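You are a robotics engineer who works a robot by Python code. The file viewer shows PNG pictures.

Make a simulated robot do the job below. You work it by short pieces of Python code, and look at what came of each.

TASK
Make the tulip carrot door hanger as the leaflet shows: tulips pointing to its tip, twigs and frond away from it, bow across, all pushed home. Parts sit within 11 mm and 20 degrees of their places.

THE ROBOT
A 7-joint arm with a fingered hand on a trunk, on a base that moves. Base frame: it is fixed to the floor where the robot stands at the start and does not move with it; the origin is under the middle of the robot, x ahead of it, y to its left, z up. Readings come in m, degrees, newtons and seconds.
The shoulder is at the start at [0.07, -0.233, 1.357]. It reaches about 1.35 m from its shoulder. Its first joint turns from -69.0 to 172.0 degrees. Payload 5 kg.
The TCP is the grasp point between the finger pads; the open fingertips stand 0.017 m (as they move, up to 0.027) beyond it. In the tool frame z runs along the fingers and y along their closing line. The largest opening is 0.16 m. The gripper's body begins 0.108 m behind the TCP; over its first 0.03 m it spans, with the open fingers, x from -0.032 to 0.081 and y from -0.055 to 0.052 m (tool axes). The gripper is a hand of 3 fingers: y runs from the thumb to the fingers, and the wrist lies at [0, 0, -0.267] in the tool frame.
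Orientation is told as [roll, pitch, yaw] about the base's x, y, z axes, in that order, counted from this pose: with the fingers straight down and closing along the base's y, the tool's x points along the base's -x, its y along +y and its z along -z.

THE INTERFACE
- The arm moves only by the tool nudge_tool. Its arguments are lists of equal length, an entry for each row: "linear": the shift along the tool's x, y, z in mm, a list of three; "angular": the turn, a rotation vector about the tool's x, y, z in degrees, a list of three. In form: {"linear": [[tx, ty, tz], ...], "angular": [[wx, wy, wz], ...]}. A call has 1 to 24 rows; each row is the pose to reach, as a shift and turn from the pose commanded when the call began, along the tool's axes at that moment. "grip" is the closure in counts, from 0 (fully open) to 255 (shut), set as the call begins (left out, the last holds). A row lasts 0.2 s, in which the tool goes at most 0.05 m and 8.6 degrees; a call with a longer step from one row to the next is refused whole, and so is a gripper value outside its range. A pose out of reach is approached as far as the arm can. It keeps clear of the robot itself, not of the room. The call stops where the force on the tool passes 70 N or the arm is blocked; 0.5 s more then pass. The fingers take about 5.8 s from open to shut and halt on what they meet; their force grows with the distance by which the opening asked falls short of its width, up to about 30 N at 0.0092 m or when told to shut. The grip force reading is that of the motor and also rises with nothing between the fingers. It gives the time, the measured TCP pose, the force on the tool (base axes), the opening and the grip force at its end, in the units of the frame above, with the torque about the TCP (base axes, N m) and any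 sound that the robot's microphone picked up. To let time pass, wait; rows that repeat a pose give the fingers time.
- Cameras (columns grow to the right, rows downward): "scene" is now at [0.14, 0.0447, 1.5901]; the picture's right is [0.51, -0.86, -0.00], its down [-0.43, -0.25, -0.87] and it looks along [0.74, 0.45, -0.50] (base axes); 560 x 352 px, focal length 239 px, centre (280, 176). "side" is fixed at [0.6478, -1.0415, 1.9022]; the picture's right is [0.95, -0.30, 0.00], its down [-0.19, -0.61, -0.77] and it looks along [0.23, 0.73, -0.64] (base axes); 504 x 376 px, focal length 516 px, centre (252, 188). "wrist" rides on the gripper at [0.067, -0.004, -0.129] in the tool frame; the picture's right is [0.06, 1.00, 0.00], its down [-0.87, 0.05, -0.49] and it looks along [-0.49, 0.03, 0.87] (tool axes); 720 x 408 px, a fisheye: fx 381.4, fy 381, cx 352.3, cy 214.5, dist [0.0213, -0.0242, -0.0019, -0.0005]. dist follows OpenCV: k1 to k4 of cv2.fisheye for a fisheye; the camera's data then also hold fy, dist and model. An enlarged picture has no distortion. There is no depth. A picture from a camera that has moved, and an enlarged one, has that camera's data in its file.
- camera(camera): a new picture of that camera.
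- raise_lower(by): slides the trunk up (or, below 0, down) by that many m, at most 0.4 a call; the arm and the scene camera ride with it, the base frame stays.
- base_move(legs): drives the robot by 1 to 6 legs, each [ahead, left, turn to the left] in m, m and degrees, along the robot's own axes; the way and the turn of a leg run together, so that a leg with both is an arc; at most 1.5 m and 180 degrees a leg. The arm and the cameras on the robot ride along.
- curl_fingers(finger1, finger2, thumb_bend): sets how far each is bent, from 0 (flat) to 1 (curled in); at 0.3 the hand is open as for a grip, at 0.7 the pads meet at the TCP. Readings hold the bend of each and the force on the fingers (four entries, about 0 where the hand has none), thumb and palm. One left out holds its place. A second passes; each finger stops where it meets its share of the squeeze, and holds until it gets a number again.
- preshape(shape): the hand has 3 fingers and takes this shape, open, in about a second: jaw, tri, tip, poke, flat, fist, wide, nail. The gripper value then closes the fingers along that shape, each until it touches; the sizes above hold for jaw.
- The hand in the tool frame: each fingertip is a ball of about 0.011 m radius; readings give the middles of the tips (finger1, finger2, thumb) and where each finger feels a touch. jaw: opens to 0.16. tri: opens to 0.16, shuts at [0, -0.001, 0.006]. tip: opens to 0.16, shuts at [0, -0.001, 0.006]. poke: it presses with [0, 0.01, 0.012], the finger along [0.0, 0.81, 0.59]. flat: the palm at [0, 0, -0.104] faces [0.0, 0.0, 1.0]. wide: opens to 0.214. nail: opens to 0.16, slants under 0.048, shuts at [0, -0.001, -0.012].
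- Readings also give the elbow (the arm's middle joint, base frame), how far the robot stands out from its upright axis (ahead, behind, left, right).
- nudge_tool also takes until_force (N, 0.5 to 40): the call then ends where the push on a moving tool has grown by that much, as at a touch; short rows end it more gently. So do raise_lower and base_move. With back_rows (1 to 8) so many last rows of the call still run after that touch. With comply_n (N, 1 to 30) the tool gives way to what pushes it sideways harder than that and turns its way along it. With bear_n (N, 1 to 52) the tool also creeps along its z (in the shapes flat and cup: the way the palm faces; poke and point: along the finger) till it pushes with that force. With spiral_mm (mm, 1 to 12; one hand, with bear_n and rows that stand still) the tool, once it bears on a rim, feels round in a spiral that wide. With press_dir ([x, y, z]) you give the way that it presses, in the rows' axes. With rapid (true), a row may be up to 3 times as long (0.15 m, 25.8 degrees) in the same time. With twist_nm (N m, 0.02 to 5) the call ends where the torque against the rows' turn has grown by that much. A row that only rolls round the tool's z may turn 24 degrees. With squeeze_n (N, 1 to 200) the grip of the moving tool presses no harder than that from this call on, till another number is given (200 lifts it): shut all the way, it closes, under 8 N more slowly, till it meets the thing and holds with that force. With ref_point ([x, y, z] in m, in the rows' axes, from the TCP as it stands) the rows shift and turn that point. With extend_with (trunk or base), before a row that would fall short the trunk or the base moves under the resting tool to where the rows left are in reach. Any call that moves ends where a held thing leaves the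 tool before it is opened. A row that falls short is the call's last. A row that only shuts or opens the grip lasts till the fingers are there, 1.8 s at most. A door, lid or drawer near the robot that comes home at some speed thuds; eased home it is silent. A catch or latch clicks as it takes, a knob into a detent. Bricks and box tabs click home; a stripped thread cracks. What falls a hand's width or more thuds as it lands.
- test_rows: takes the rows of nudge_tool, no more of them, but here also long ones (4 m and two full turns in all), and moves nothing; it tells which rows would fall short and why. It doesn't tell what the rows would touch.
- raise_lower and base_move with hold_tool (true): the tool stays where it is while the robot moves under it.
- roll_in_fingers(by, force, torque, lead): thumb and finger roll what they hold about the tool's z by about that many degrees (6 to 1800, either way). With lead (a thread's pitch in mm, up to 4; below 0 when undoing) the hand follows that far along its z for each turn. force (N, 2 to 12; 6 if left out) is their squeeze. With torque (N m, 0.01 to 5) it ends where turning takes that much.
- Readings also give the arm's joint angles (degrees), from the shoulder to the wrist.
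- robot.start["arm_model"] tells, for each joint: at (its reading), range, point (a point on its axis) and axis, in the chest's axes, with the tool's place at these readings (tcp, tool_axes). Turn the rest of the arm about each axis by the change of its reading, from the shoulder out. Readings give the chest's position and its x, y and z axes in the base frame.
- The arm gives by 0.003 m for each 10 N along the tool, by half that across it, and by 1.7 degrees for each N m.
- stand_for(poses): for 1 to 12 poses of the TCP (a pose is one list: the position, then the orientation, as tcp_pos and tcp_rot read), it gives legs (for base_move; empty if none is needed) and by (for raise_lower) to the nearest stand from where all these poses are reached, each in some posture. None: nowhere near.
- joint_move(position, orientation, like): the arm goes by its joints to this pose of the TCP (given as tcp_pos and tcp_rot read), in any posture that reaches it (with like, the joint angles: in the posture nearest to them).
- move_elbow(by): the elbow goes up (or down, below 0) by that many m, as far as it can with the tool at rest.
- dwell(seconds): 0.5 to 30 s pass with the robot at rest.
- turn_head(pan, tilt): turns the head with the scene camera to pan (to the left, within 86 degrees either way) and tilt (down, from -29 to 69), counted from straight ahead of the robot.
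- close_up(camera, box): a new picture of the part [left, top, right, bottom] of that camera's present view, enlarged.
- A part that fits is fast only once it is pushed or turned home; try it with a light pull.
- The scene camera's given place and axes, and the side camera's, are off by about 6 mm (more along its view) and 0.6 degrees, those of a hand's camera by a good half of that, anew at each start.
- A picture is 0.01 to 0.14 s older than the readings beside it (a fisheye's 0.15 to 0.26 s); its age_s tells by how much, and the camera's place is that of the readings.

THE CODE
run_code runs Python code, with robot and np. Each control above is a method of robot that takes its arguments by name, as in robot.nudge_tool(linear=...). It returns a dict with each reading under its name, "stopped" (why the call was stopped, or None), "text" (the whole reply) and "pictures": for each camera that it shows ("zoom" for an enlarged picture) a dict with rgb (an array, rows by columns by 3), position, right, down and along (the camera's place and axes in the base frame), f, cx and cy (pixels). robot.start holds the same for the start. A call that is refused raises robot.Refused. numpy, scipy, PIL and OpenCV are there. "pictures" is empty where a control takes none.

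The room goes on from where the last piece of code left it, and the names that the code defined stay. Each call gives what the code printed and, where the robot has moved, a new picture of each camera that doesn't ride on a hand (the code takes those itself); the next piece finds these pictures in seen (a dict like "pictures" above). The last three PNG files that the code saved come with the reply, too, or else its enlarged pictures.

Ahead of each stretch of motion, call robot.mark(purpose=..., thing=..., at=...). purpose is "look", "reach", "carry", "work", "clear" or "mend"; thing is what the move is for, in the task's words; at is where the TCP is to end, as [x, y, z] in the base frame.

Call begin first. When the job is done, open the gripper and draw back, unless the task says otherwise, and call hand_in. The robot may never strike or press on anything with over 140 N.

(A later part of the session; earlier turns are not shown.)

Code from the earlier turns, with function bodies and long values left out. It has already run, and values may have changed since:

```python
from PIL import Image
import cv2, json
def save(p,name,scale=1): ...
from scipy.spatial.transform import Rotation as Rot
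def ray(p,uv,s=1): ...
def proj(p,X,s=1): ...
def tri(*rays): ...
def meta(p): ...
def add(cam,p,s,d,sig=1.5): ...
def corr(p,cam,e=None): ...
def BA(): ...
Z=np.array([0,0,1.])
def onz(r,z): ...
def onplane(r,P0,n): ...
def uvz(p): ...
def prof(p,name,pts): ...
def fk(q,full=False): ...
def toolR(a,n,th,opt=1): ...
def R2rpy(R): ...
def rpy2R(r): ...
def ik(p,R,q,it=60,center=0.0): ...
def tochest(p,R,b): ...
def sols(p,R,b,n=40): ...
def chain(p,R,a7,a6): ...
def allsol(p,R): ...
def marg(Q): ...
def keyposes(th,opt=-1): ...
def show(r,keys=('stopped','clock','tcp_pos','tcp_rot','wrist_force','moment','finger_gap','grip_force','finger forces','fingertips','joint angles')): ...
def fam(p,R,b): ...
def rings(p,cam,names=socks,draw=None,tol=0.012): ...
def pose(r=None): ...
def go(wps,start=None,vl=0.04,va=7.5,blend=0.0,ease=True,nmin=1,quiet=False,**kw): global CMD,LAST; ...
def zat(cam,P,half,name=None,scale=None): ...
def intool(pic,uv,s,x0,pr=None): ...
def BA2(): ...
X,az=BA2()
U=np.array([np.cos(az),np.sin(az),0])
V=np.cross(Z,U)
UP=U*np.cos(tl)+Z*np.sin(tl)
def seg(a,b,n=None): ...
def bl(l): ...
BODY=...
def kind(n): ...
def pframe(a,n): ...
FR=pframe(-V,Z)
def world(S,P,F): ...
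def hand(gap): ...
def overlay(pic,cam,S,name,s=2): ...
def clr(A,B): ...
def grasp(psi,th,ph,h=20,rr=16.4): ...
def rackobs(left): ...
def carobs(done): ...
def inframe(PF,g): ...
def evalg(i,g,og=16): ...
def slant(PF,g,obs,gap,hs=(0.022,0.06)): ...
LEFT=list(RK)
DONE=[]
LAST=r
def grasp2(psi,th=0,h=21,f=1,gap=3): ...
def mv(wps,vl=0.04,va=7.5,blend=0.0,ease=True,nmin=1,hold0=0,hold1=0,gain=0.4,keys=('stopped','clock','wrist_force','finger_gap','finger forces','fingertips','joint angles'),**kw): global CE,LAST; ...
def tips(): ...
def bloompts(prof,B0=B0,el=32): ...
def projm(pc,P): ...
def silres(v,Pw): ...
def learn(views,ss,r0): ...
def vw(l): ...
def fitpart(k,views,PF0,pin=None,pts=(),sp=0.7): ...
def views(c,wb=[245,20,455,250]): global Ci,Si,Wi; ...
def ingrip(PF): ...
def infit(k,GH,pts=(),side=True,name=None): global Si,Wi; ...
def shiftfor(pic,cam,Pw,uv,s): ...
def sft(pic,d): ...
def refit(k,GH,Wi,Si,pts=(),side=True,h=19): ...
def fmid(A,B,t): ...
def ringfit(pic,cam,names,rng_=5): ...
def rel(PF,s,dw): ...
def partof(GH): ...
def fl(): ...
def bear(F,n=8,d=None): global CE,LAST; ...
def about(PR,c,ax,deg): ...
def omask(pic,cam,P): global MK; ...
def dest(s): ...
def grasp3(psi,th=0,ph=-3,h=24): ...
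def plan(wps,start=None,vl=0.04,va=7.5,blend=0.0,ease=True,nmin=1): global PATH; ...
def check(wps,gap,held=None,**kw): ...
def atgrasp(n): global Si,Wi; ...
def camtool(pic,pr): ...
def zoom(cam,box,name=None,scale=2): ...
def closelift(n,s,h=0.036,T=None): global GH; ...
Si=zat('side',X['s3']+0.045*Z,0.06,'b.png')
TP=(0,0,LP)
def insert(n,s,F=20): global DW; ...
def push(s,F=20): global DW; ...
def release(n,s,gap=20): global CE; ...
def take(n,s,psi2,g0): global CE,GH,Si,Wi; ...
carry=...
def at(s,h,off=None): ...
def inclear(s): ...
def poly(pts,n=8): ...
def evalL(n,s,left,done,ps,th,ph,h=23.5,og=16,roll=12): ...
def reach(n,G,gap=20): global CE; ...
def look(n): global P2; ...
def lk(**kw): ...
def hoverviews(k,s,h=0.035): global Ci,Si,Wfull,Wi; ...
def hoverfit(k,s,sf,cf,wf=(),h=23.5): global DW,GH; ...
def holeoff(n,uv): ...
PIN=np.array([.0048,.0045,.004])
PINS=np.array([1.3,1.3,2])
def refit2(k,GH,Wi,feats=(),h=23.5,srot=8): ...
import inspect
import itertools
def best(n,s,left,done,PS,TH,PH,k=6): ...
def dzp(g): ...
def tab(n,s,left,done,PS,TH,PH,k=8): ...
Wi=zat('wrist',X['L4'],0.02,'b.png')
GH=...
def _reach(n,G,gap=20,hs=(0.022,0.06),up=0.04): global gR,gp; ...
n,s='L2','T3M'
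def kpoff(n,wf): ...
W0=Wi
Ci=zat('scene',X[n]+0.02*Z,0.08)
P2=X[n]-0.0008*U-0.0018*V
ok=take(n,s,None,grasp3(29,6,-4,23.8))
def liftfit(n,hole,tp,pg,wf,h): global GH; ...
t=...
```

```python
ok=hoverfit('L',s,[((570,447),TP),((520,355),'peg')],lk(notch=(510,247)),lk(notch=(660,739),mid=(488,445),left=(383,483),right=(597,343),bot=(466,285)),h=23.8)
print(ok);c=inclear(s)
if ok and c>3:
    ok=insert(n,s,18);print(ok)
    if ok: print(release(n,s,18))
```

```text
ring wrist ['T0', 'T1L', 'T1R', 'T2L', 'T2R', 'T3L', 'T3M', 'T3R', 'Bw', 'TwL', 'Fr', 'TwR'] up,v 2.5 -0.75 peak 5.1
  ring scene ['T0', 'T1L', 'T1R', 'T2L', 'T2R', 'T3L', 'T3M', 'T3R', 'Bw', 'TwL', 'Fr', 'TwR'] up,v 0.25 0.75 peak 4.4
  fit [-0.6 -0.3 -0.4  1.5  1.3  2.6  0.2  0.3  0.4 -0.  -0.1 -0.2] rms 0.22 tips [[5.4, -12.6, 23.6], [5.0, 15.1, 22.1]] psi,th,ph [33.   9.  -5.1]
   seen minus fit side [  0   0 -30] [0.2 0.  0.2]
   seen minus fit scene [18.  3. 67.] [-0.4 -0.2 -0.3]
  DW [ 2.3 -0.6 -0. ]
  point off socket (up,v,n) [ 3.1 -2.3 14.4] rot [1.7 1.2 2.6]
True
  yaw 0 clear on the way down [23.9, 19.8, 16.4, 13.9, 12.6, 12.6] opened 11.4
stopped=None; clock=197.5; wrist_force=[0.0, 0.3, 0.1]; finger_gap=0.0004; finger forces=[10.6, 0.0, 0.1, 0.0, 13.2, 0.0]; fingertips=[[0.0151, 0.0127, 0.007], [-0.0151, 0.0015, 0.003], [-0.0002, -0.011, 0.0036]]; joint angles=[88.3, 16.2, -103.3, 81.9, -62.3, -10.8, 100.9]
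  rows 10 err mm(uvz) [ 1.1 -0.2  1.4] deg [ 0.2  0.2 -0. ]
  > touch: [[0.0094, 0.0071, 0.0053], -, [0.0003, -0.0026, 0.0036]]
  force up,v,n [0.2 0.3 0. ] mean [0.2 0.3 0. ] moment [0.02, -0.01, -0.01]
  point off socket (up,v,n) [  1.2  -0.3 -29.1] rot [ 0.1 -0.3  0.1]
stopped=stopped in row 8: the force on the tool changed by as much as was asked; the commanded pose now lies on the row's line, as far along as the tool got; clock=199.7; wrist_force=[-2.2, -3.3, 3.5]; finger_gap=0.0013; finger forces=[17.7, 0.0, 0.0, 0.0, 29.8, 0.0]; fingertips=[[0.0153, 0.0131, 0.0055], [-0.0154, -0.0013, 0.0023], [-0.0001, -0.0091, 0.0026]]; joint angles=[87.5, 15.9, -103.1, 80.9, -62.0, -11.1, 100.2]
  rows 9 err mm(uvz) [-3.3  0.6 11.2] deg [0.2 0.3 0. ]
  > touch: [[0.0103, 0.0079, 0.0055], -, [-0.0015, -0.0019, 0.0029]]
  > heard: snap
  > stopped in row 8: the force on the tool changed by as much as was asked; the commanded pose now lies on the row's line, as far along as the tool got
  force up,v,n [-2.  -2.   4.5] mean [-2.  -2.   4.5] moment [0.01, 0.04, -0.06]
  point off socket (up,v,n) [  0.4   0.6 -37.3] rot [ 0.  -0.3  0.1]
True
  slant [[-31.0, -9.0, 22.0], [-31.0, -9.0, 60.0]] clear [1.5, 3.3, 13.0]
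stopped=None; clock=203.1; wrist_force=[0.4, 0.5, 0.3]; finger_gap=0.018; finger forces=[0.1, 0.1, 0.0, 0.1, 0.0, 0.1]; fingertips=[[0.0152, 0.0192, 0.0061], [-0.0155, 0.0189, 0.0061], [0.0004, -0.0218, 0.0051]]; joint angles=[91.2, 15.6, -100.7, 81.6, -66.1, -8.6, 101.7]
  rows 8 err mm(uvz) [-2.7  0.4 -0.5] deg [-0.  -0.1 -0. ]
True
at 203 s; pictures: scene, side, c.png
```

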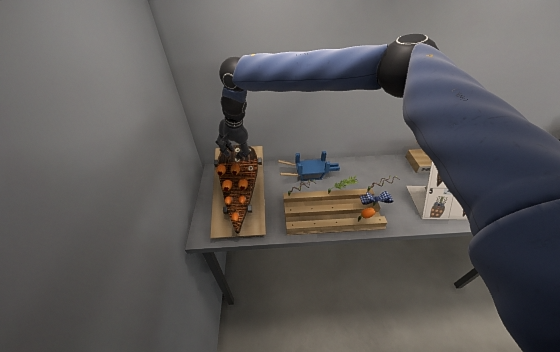

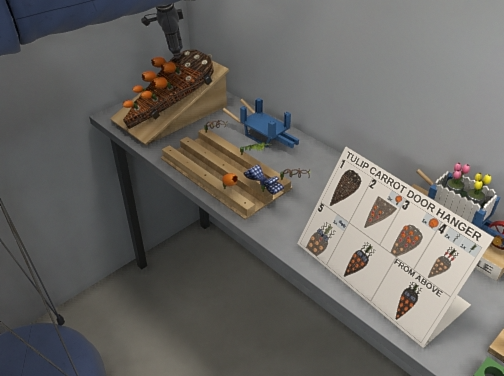

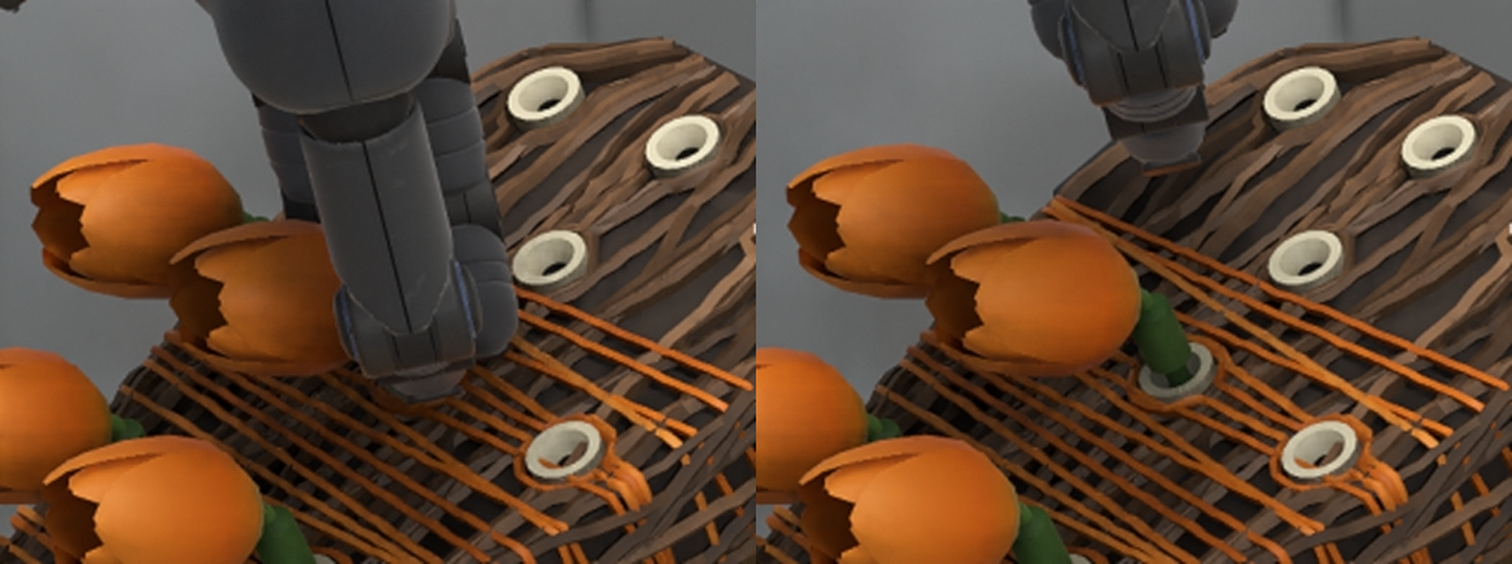

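```python
n,s='L5','T3R'
for a in [(15,5,-3),(16,5,-2),(18,6,-1)]: print(a,evalL(n,s,[x for x in LEFT if x!=n],DONE,*a,og=19))
G=grasp3(16,5,-2,23.8);HG=23.8
if reach(n,G,19): look(n)
```

```text
(15, 5, -3) [2.7 9.1 9.9]
(16, 5, -2) [ 3.   9.4 10.3]
(18, 6, -1) [ 3.4  9.4 11.8]
  slant [[-31.0, -13.0, 22.0], [-31.0, -13.0, 60.0]] clear [2.9, 5.0, 23.4]
  path clearance [27, 25, 35, 58, 75, 92, 109, 104, 85, 76, 79, 88, 102, 102, 70, 39, 25, 20, 12, 7, 5, 3] every row is in reach
stopped=None; clock=207.9; wrist_force=[-0.3, 0.0, -0.1]; finger_gap=0.018; finger forces=[0.0, 0.0, 0.0, 0.1, 0.0, 0.0]; fingertips=[[0.0152, 0.0192, 0.0061], [-0.0155, 0.0189, 0.0061], [0.0004, -0.0218, 0.0051]]; joint angles=[92.2, 50.4, -124.0, 103.5, -63.3, -6.0, -17.4]
  rows 22 err mm(uvz) [ 1.2 -1.3 -2.1] deg [ 0.3 -0.2  0.3]
  part offset u,v [-1.5  2. ] rms 1.0306892768178593
to go [-2.7284  3.3366  2.1161]
at 208 s; pictures: scene, side, b.png, a.png
```

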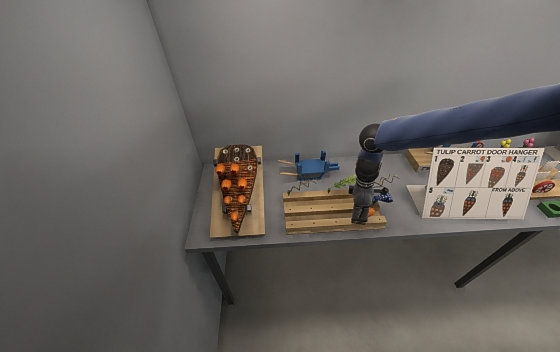

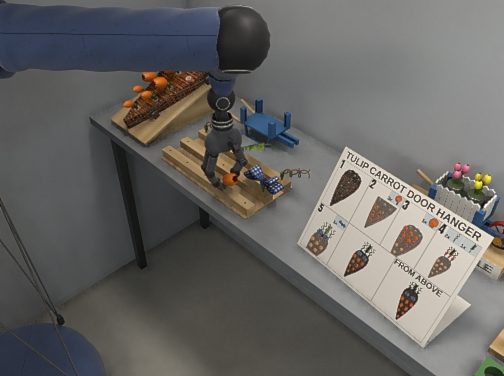

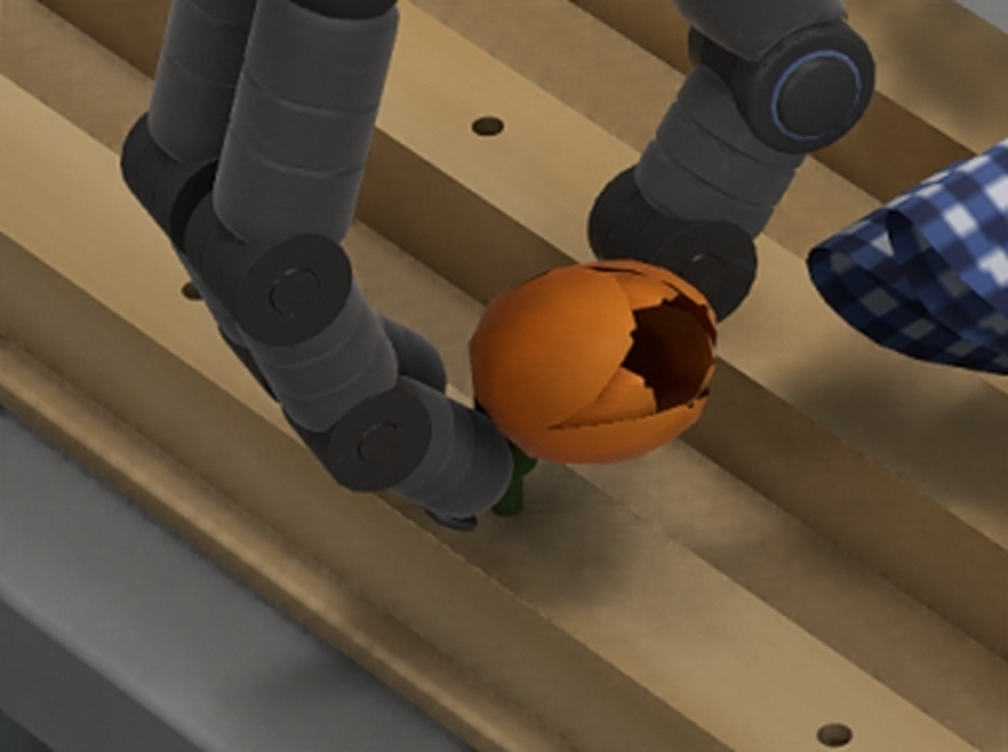

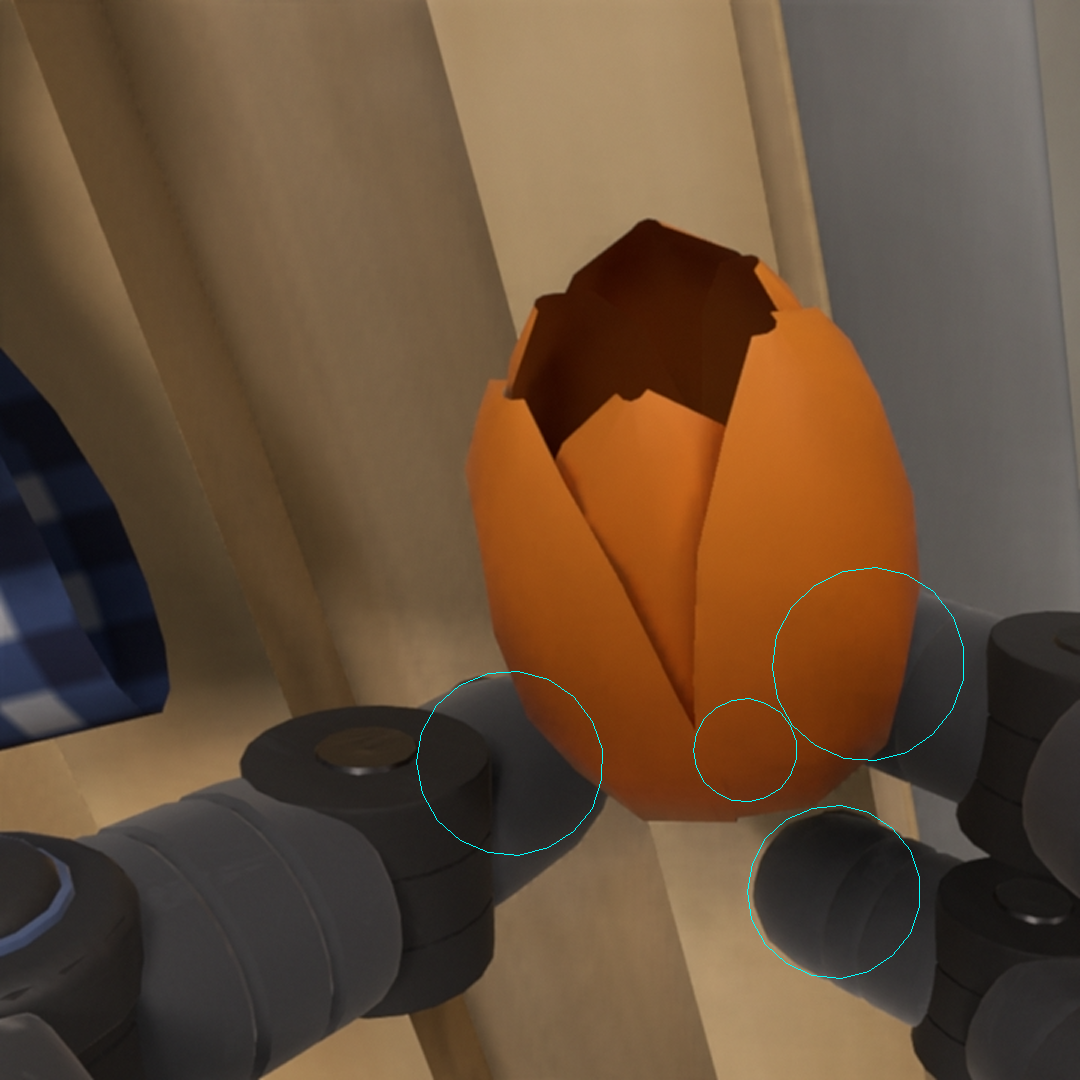

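```python
d2=kpoff(n,lk(notch=(694,725),mid=(631,397),left=(508,396),right=(769,326),bot=(649,220)))
print(uvz(d2)*1000,uvz(P2-X[n])*1000)
if np.linalg.norm(d2-(P2-X[n]))<0.0015:
    P2=0.5*(P2+X[n]+d2)
    ok=take(n,s,None,grasp3(28,6,-4,23.8));print(ok)
```

```text
kp offsets [[-2.0, 1.0], [-2.0, 1.5], [-2.0, 1.8], [-1.5, 1.4], [-2.1, 1.9]]
[-1.9165  1.5045  0.    ] [-1.5136  2.0281  0.    ]
stopped=None; clock=209.3; wrist_force=[0.3, -0.2, 0.1]; finger_gap=0.0014; finger forces=[14.1, 0.0, 0.1, 0.0, 16.8, 0.1]; fingertips=[[0.0152, 0.0144, 0.0079], [-0.0153, 0.0025, 0.003], [0.0, -0.0092, 0.0026]]; joint angles=[92.2, 50.3, -123.9, 104.0, -63.5, -6.2, -16.8]
  rows 5 err mm(uvz) [-0.8  0.2 -2.1] deg [ 0.3 -0.1  0.3]
  > mean force: [-0.33, -0.35, 0.15]
  > touch: [[0.0111, 0.0082, 0.0058], -, [0.0028, -0.0027, 0.004]]
  give way [0. 0. 0.]
stopped=None; clock=211.6; wrist_force=[0.1, 0.4, 0.4]; finger_gap=0.0009; finger forces=[18.8, 0.0, 0.1, 0.0, 24.2, 0.0]; fingertips=[[0.0152, 0.0144, 0.0079], [-0.0151, 0.0011, 0.0023], [0.0, -0.0092, 0.0026]]; joint angles=[95.0, 51.2, -123.3, 106.2, -65.9, -5.0, -15.7]
  rows 9 err mm(uvz) [ 0.7  3.  -0.4] deg [ 0.2 -0.2  0.3]
  > touch: [[0.0107, 0.0088, 0.0063], -, [0.0019, -0.0014, 0.0039]]
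  fit [-1.9 -0.9 -0.5 -0.   1.1 -6.5] rms 0.33 tips [[4.9, -13.4, 22.9], [-0.8, 14.5, 24.8]] psi,th,ph [21.5  7.  -3.6]
True
at 212 s; pictures: scene, side, a.png, b.png
```

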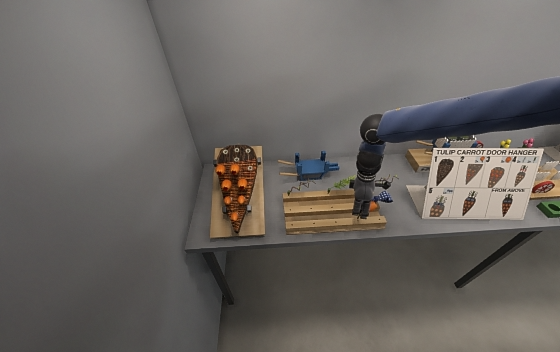

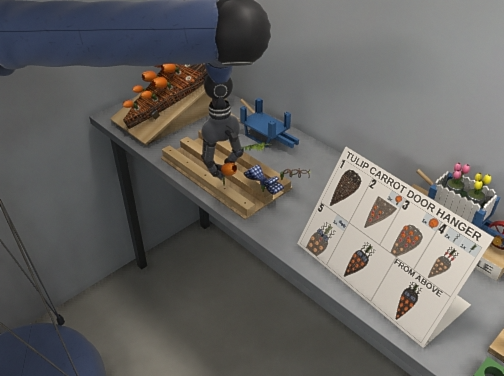

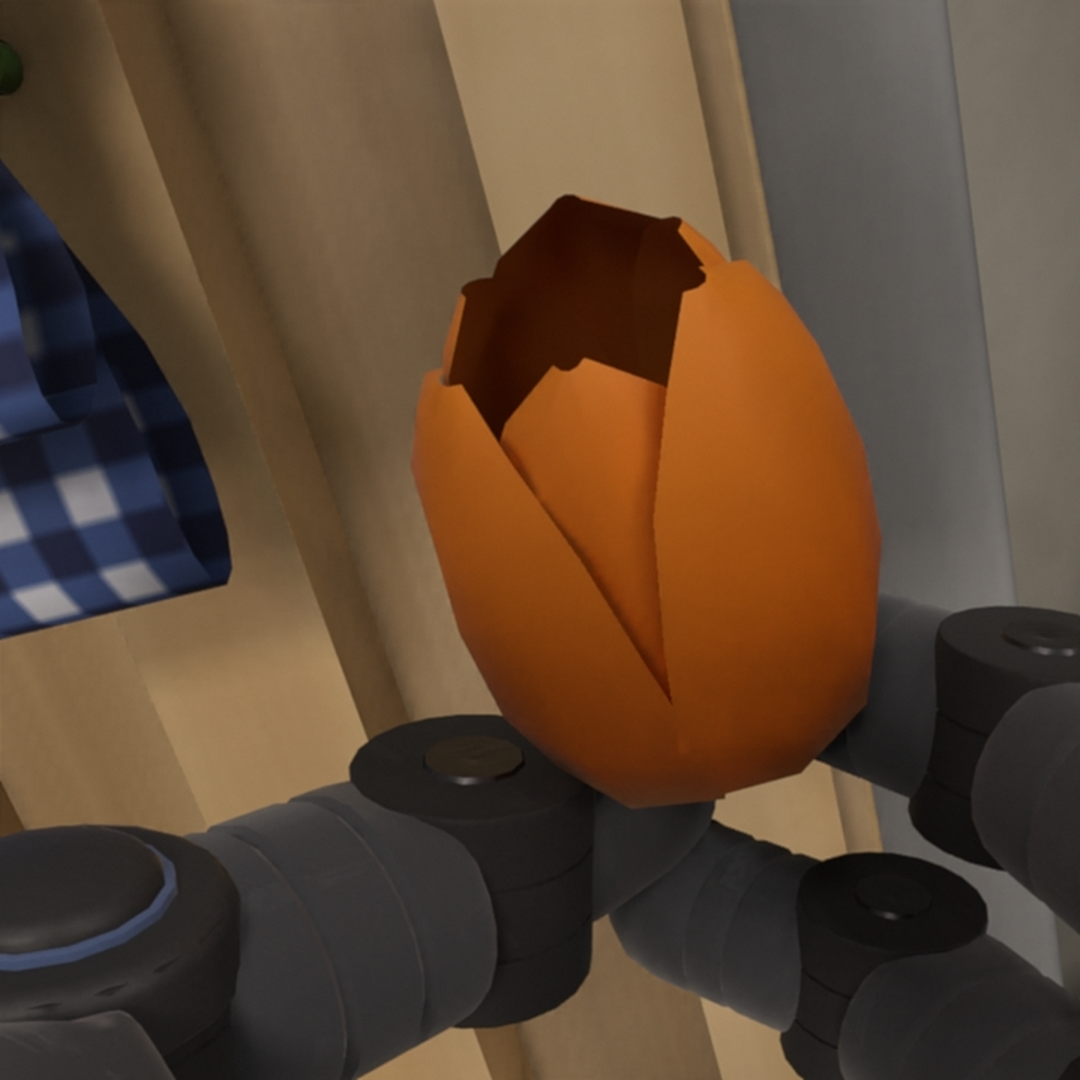

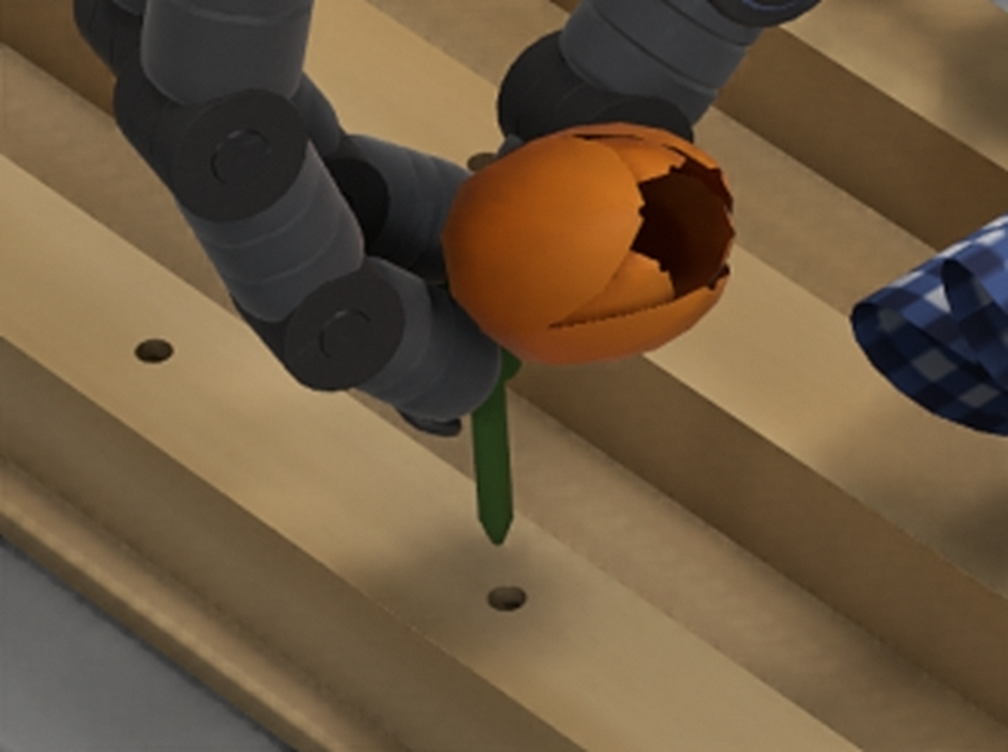

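```python
t=liftfit(n,(506,598),(498,544),(490,425),lk(notch=(671,702),mid=(568,367),left=(444,383),right=(700,281),bot=(570,196)),23.8)
LEFT.remove(n);DW=0.0015*UP-0.0005*V;YAW=0
if np.abs(t[:2]).max()<7: print(carry(n,s,1.06))
```

```text
fit [ 0.4  0.1  1.5  0.7  0.   0.1 -1.2  0.2  0. ] rms 0.35 tips [[4.5, -13.5, 21.5], [-1.2, 14.4, 23.2]] psi,th,ph [21.6  7.2 -4.2]
tilt [3.0066 1.5547 5.5455]
  path clearance [47, 66, 77, 97, 123, 104, 88, 75, 70, 81, 92, 112, 95, 72, 53, 37, 24, 15] every row is in reach
stopped=None; clock=215.9; wrist_force=[-0.1, 0.6, 0.0]; finger_gap=0.0009; finger forces=[19.2, 0.0, 0.1, 0.0, 24.4, 0.0]; fingertips=[[0.0152, 0.0144, 0.0079], [-0.0151, 0.0011, 0.0023], [0.0, -0.0092, 0.0026]]; joint angles=[92.3, 20.8, -103.4, 88.5, -66.5, -9.8, 92.1]
  rows 19 err mm(uvz) [-2.2  1.   1. ] deg [-0.1  0.2 -0.1]
  > touch: [[0.0115, 0.0085, 0.0066], -, [0.0024, -0.002, 0.0033]]
True
at 216 s; pictures: scene, side, a.png, b.png, c.png
```

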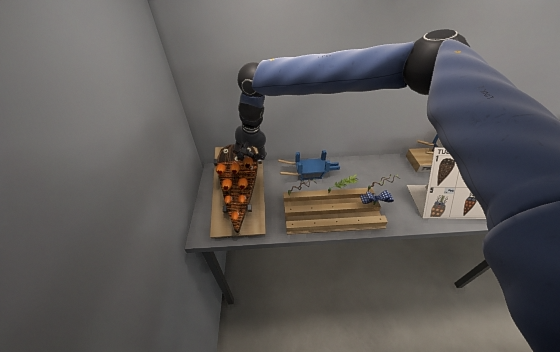

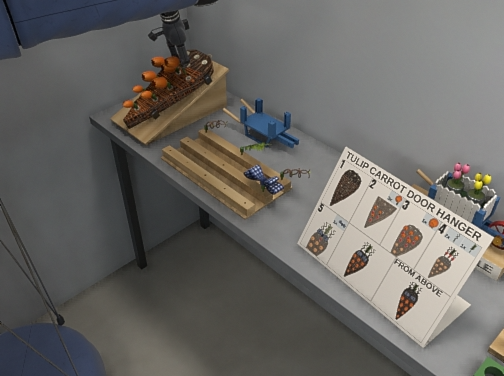

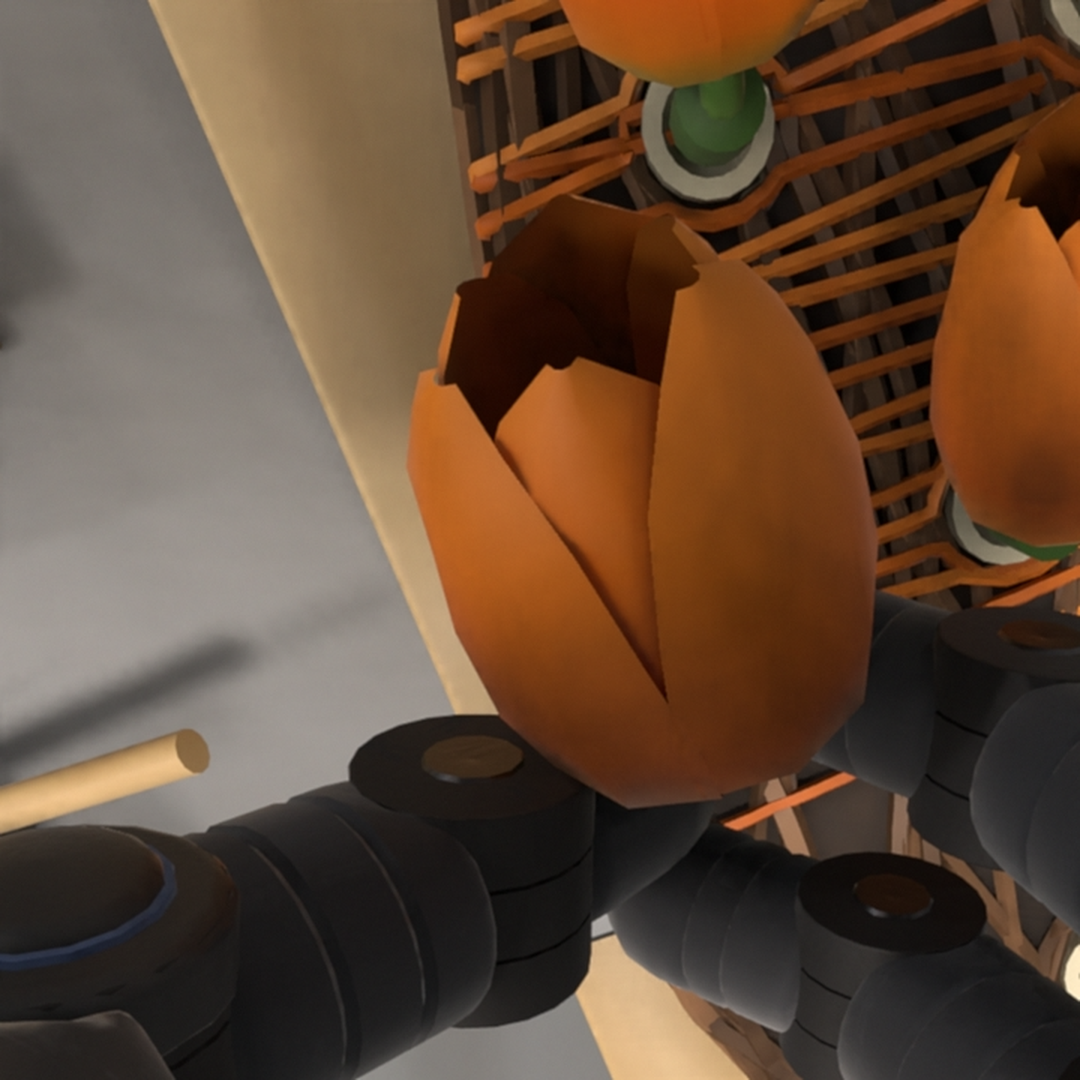

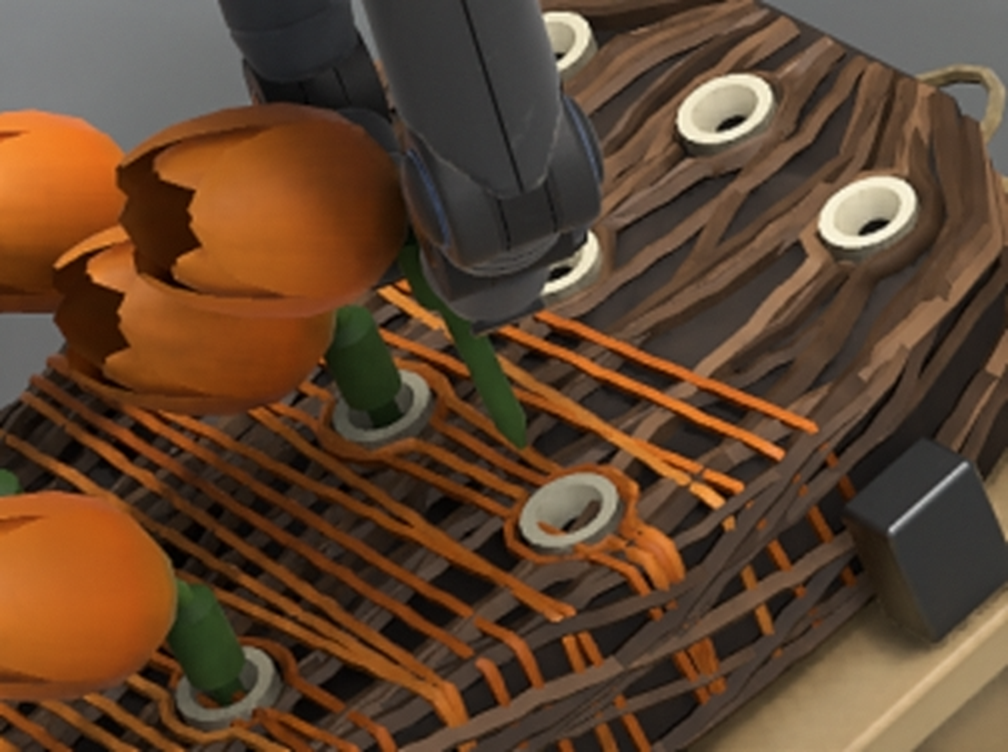

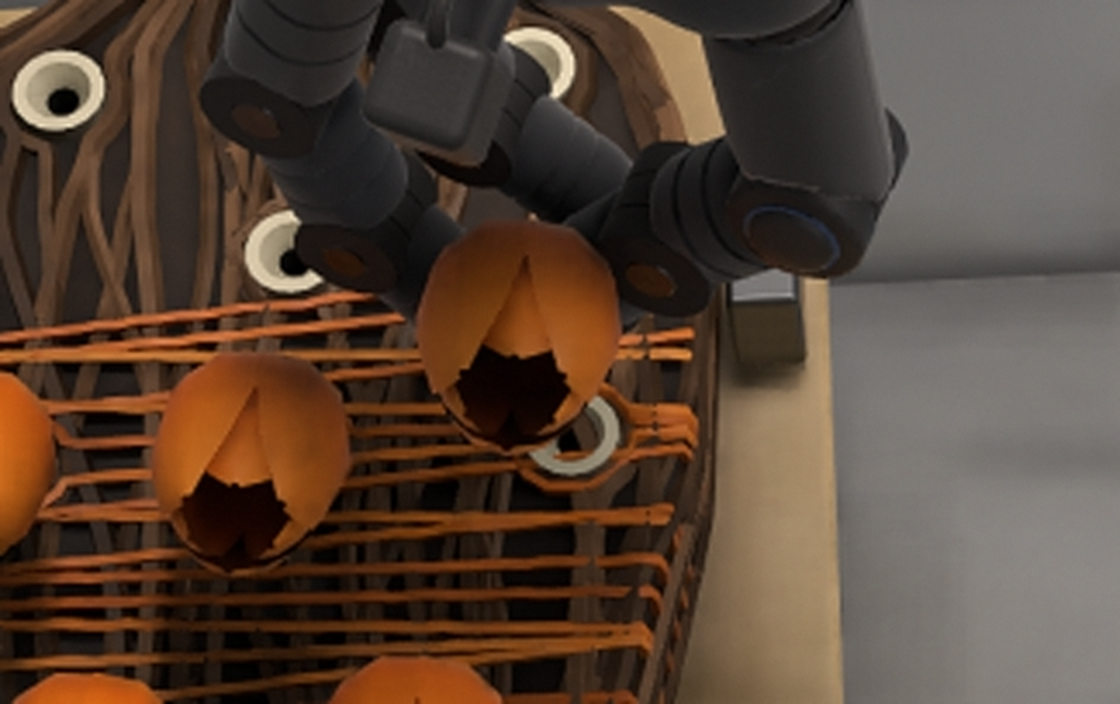

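```python
ok=hoverfit('L',s,[((522,446),TP),((473,345),'peg')],lk(notch=(527,257)),lk(notch=(666,700),mid=(560,366),left=(439,383),right=(693,280),bot=(565,197)),h=22.5)
print(ok);c=inclear(s)
if ok and c>3:
    ok=insert(n,s,18);print(ok)
    if ok: print(release(n,s,18))
```

```text
ring wrist ['T0', 'T1L', 'T1R', 'T2L', 'T2R', 'T3L', 'T3M', 'T3R', 'Bw', 'TwL', 'Fr', 'TwR'] up,v 0.5 -0.5 peak 4.4
  ring scene ['T0', 'T1L', 'T1R', 'T2L', 'T2R', 'T3L', 'T3M', 'T3R', 'Bw', 'TwL', 'Fr', 'TwR'] up,v 0.5 0.5 peak 5.0
  fit [-0.2 -0.5  0.  -0.9  0.6  0.2  0.7  0.4  1.   1.2  0.1  0.5] rms 0.35 tips [[4.7, -13.0, 21.4], [-0.9, 14.9, 23.4]] psi,th,ph [22.   7.5 -3.1]
   seen minus fit side [  0   0 -30] [-1.1  0.4 -0.1]
   seen minus fit scene [18.  3. 67.] [-1.2 -0.  -0.7]
  DW [ 1.9 -0.6  0.2]
  point off socket (up,v,n) [-1.5  2.6 16.6] rot [-1.1  0.5  0.4]
True
  yaw 0 clear on the way down [23.5, 18.5, 14.0, 10.8, 9.5, 8.5] opened 6.7
stopped=None; clock=218.4; wrist_force=[-0.7, 1.2, 1.3]; finger_gap=0.0005; finger forces=[20.4, 0.1, 0.0, 0.0, 24.2, 0.0]; fingertips=[[0.0151, 0.0136, 0.0065], [-0.0151, 0.0011, 0.0023], [0.0003, -0.0091, 0.0041]]; joint angles=[89.4, 19.5, -104.4, 83.8, -64.6, -10.8, 89.4]
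  rows 11 err mm(uvz) [ 1.3 -1.  -0.3] deg [-0.4 -0.3  0.1]
  > touch: [[0.0121, 0.0082, 0.0059], -, [0.0023, -0.0033, 0.004]]
  force up,v,n [0.4 1.4 1.3] mean [0.4 1.4 1.3] moment [0.06, 0.04, 0.01]
  point off socket (up,v,n) [  1.5  -0.8 -30.7] rot [-0.2  0.4 -0.2]
stopped=stopped in row 9: the force on the tool changed by as much as was asked; the commanded pose now lies on the row's line, as far along as the tool got; clock=220.7; wrist_force=[-2.3, 0.8, 2.3]; finger_gap=0.0018; finger forces=[21.3, 0.0, 0.1, 0.0, 26.7, 0.0]; fingertips=[[0.0145, 0.0145, 0.0059], [-0.0151, 0.0011, 0.0023], [-0.0002, -0.0081, 0.0029]]; joint angles=[88.9, 18.9, -104.3, 82.6, -64.7, -10.9, 88.7]
  rows 9 err mm(uvz) [-2.9  0.1 10.8] deg [-0.  -0.3 -0.1]
  > touch: [[0.0108, 0.0092, 0.0055], -, [0.0018, -0.0021, 0.0036]]
  > heard: snap
  > stopped in row 9: the force on the tool changed by as much as was asked; the commanded pose now lies on the row's line, as far along as the tool got
  force up,v,n [-0.8  1.7  2.7] mean [-0.8  1.7  2.7] moment [0.03, 0.06, -0.02]
  point off socket (up,v,n) [  1.2   0.  -37.9] rot [0.1 0.3 0.1]
True
  slant [[-31.0, -13.0, 22.0], [-31.0, -13.0, 60.0]] clear [1.1, 3.1, 19.5]
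stopped=None; clock=223.6; wrist_force=[-0.3, -0.1, -0.2]; finger_gap=0.019; finger forces=[0.0, 0.0, 0.0, 0.1, 0.1, 0.0]; fingertips=[[0.0142, 0.0198, 0.0072], [-0.0151, 0.0195, 0.0059], [0.0011, -0.0213, 0.0046]]; joint angles=[92.9, 18.1, -102.4, 82.6, -68.6, -7.4, 90.2]
  rows 8 err mm(uvz) [-0.3  0.5  0.5] deg [0.1 0.3 0.2]
True
at 224 s; pictures: scene, side, c.png
```

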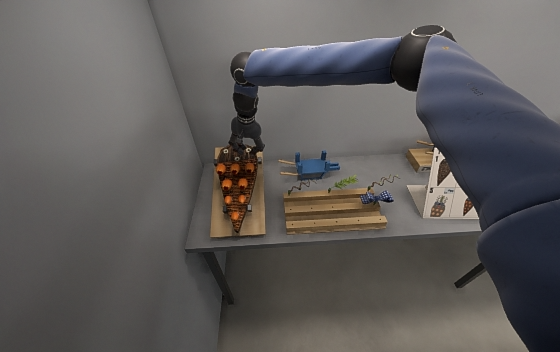

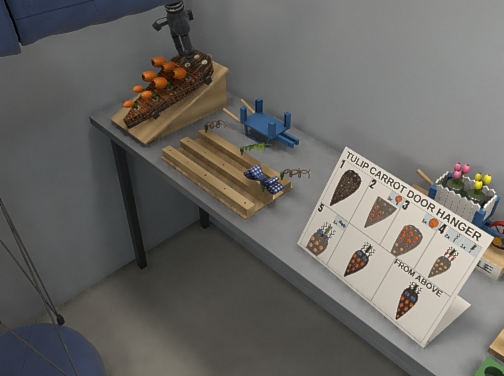

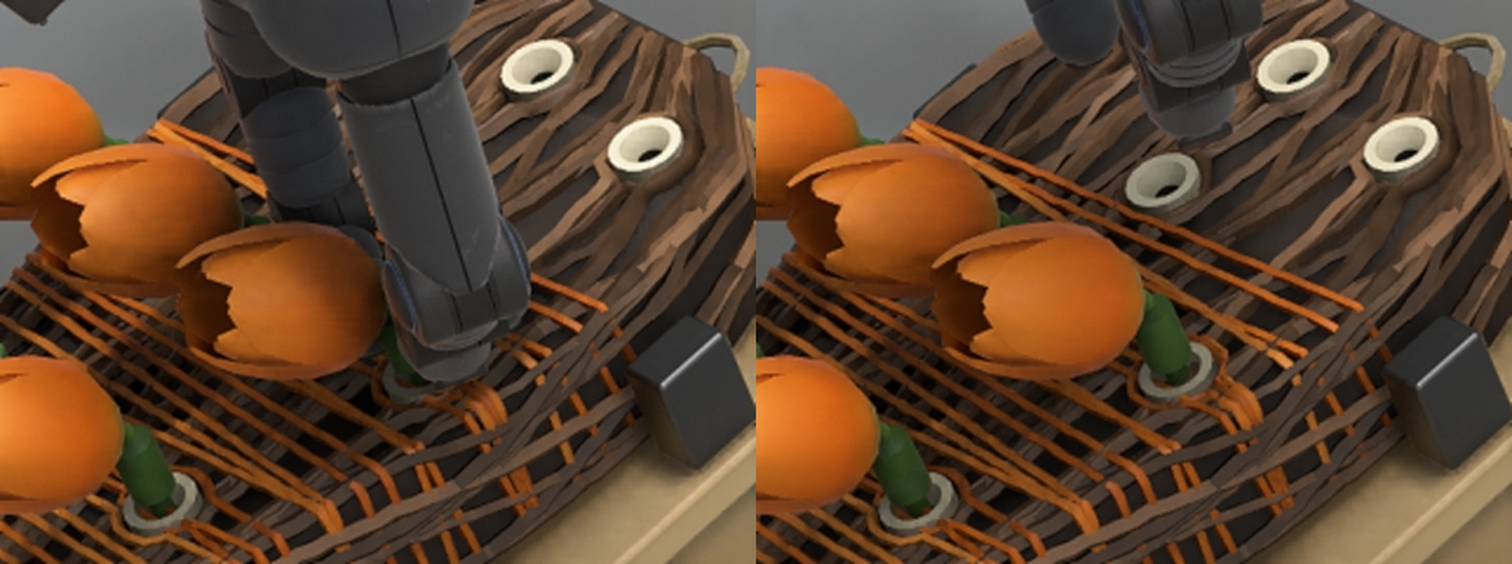

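```python
La=zoom('side',[370,268,454,330],'a.png',2);Lb=zoom('side',[402,225,486,288],'b.png',2)
Sx=zat('side',X['twA']+0.05*Z-0.05*V,0.06);overlay(Sx,'side',[world(BODY['tw'][:48],X['twA']-0.002*U,FR)],'c.png',2)
```

```text
at 224 s; pictures: a.png, b.png, c.png
```

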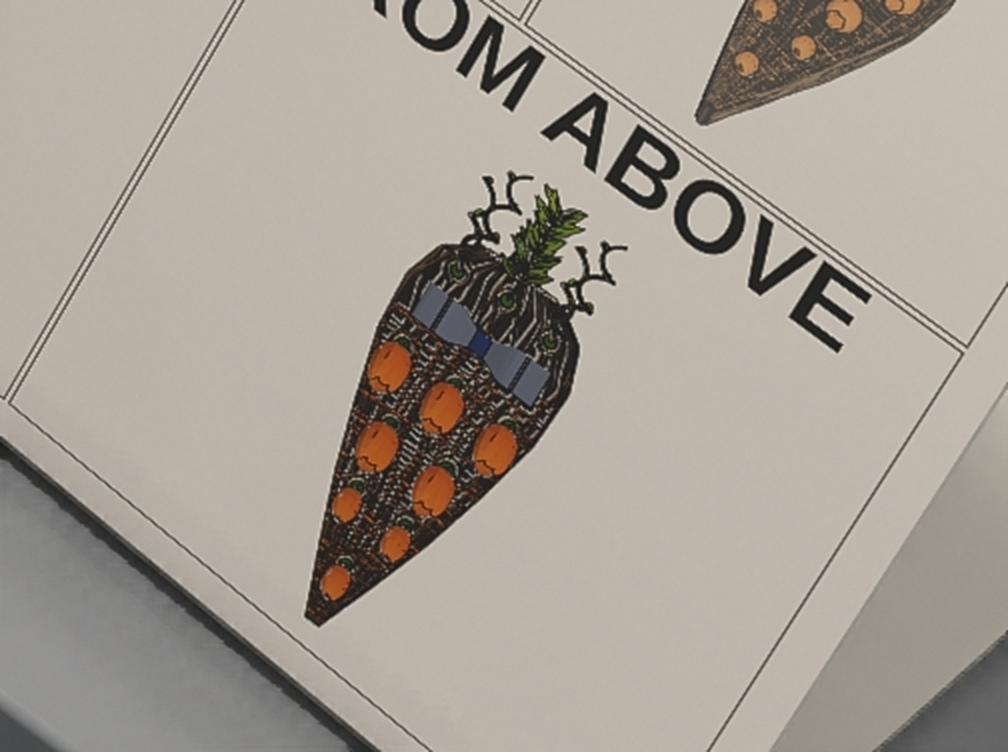

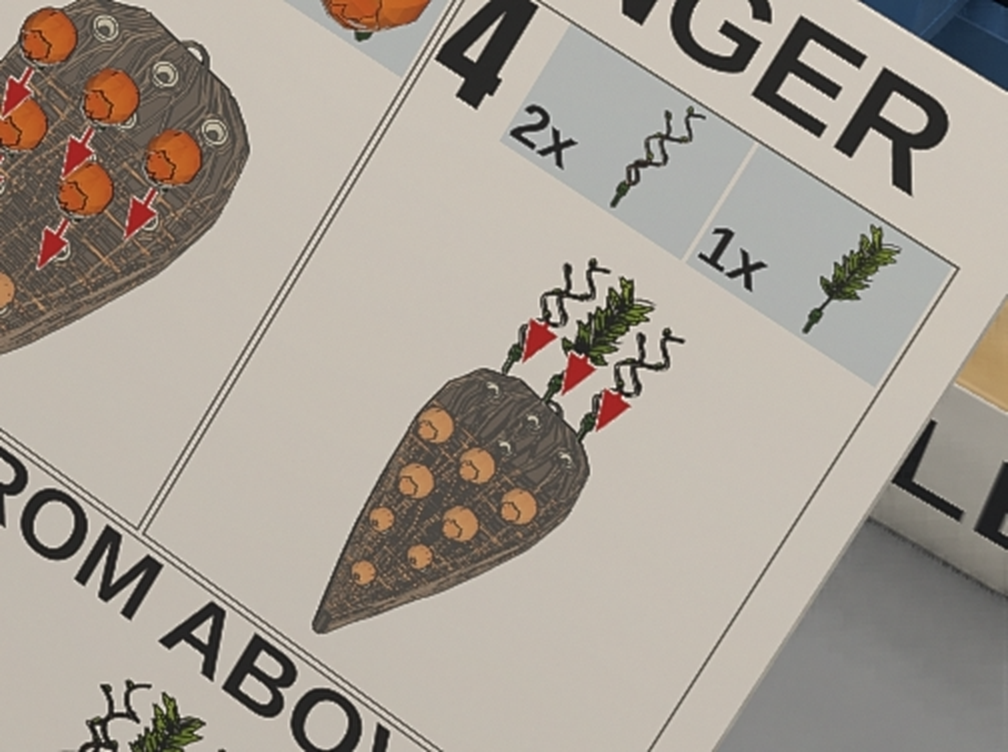

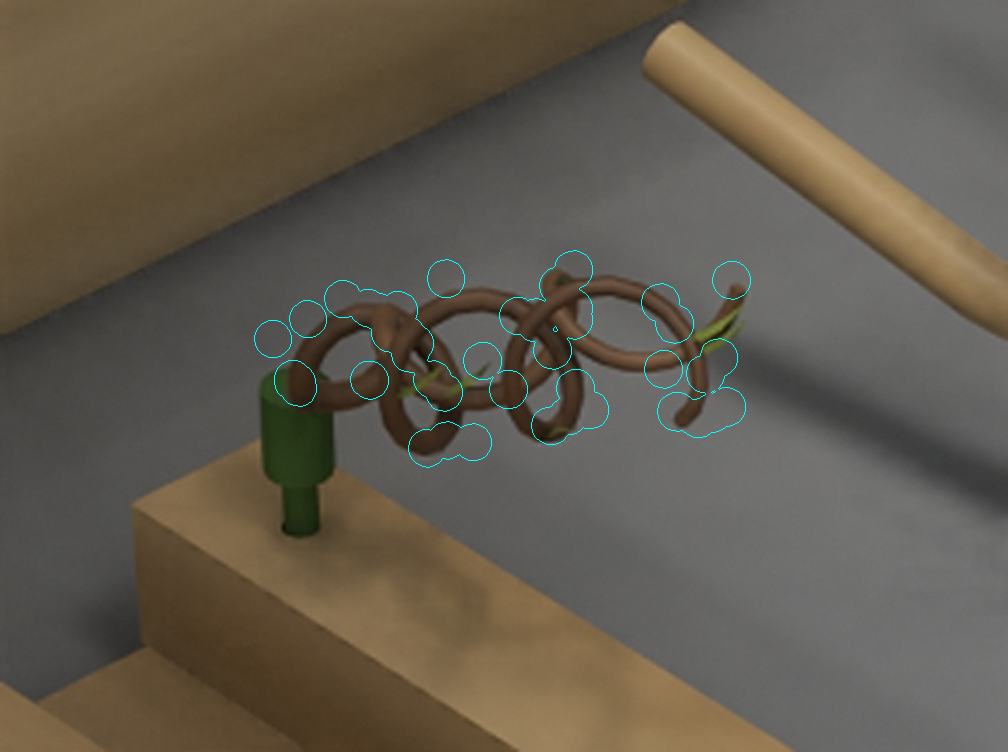

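```python
def tab2(n,s,left,done,PS,TH,PH,k=6):
    out=[]
    for ps,th,ph in itertools.product(PS,TH,PH):
        e=np.min([evalL(n,s,left,done,ps,th,ph,og=18,roll=r) for r in (6,15)],0);g=grasp3(ps,th,ph,23.5)
        out.append((min(e[0]+2,e[1],e[2],6)-0.3*abs(dzp(g)),ps,th,ph,e.tolist(),round(float(dzp(g)),1)))
    out.sort(reverse=True);print(n,s,left,[d[1] for d in done[8:]])
    for o in out[:k]: print('   ',o[1:])
PS=[5,10,15,20,25,30,35,40];TH=[-5,0,5,10,15];PH=[-9,-6,-3,0,3]
tab2('twA','TwR',['fr','twB','bow'],DONE,PS,TH,PH)
tab2('fr','Fr',['twB','bow'],DONE+[('twA','TwR')],PS,TH,PH)
tab2('twB','TwL',['bow'],DONE+[('twA','TwR'),('fr','Fr')],PS,TH,PH,10)
tab2('twB','TwR',['fr','twA','bow'],DONE,PS,TH,PH)
tab2('twA','TwL',['bow'],DONE+[('twB','TwR'),('fr','Fr')],PS,TH,PH)
```

```text
twA TwR ['fr', 'twB', 'bow'] []
    (35, 0, -6, [1.1, 145.7, 34.4], -0.0)
    (35, -5, -9, [1.0, 138.7, 37.6], -0.0)
    (35, 5, -3, [1.0, 150.1, 31.5], -0.0)
    (40, 0, -9, [1.2, 138.5, 35.9], 1.2)
    (35, 10, 0, [0.8, 153.7, 25.9], -0.0)
    (40, 15, 3, [0.7, 152.9, 19.9], 0.0)
fr Fr ['twB', 'bow'] ['TwR']
    (40, 5, -3, [3.7, 111.5, 12.5], -0.0)
    (40, 10, 0, [3.6, 111.5, 12.7], -0.0)
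    (35, -5, -9, [3.5, 93.0, 10.5], -0.0)
    (40, 15, 3, [3.5, 111.3, 12.7], 0.0)
    (40, 10, 3, [3.8, 111.4, 11.8], -1.2)
    (35, 0, -6, [3.4, 105.9, 10.7], -0.0)
twB TwL ['bow'] ['TwR', 'Fr']
    (35, 0, -6, [1.1, 19.5, 15.1], -0.0)
    (35, -5, -9, [1.0, 21.9, 14.7], -0.0)
    (35, 5, -3, [1.0, 17.4, 15.5], -0.0)
    (40, 0, -9, [1.2, 22.6, 17.3], 1.2)
    (35, 10, 0, [0.8, 15.6, 15.7], -0.0)
    (40, 15, 3, [0.7, 16.7, 17.5], 0.0)
    (40, 10, -3, [1.0, 20.2, 17.8], 1.2)
    (35, 10, 3, [1.0, 12.3, 15.2], -1.2)
    (35, 15, 3, [0.6, 14.0, 15.9], 0.0)
    (40, 5, -6, [0.9, 21.3, 17.6], 1.2)
twB TwR ['fr', 'twA', 'bow'] []
    (35, 0, -6, [1.1, 17.8, 34.4], -0.0)
    (35, -5, -9, [1.0, 21.9, 37.6], -0.0)
    (35, 5, -3, [1.0, 12.1, 31.5], -0.0)
    (40, 0, -9, [1.2, 14.9, 35.9], 1.2)
    (35, 10, 0, [0.8, 5.9, 25.9], -0.0)
    (35, 10, 3, [1.0, 5.9, 23.2], -1.2)
twA TwL ['bow'] ['TwR', 'Fr']
    (35, 0, -6, [1.1, 235.2, 15.1], -0.0)
    (35, -5, -9, [1.0, 219.9, 14.7], -0.0)
    (35, 5, -3, [1.0, 250.4, 15.5], -0.0)
    (40, 0, -9, [1.2, 232.2, 17.3], 1.2)
    (35, 10, 0, [0.8, 265.5, 15.7], -0.0)
    (40, 15, 3, [0.7, 281.1, 17.5], 0.0)
at 224 s; pictures: none, as the robot has not moved
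```

```python
REF={}
for q in('twA','fr','twB','bow'):
    c=X[q]+0.05*Z-(0.05*V if q!='bow' else 0)
    REF[q]=(zat('side',c,0.055 if q!='bow' else 0.07),zat('scene',c,0.055 if q!='bow' else 0.07))
def sv(p,name,s=2): Image.fromarray(cv2.resize(p['rgb'].astype(np.uint8),None,fx=s,fy=s,interpolation=cv2.INTER_CUBIC)).save(name)
sv(REF['twA'][0],'a.png');sv(REF['twA'][1],'b.png')
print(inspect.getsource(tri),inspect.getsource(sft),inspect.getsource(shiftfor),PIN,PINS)
```

```text
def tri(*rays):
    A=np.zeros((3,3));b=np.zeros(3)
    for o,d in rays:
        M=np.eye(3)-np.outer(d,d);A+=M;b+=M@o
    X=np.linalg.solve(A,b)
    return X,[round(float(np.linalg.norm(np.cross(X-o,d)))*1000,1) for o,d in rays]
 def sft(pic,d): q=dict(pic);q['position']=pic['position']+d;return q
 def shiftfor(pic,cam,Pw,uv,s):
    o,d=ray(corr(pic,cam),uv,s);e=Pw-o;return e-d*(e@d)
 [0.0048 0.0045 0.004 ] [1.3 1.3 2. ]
at 224 s; pictures: a.png, b.png
```

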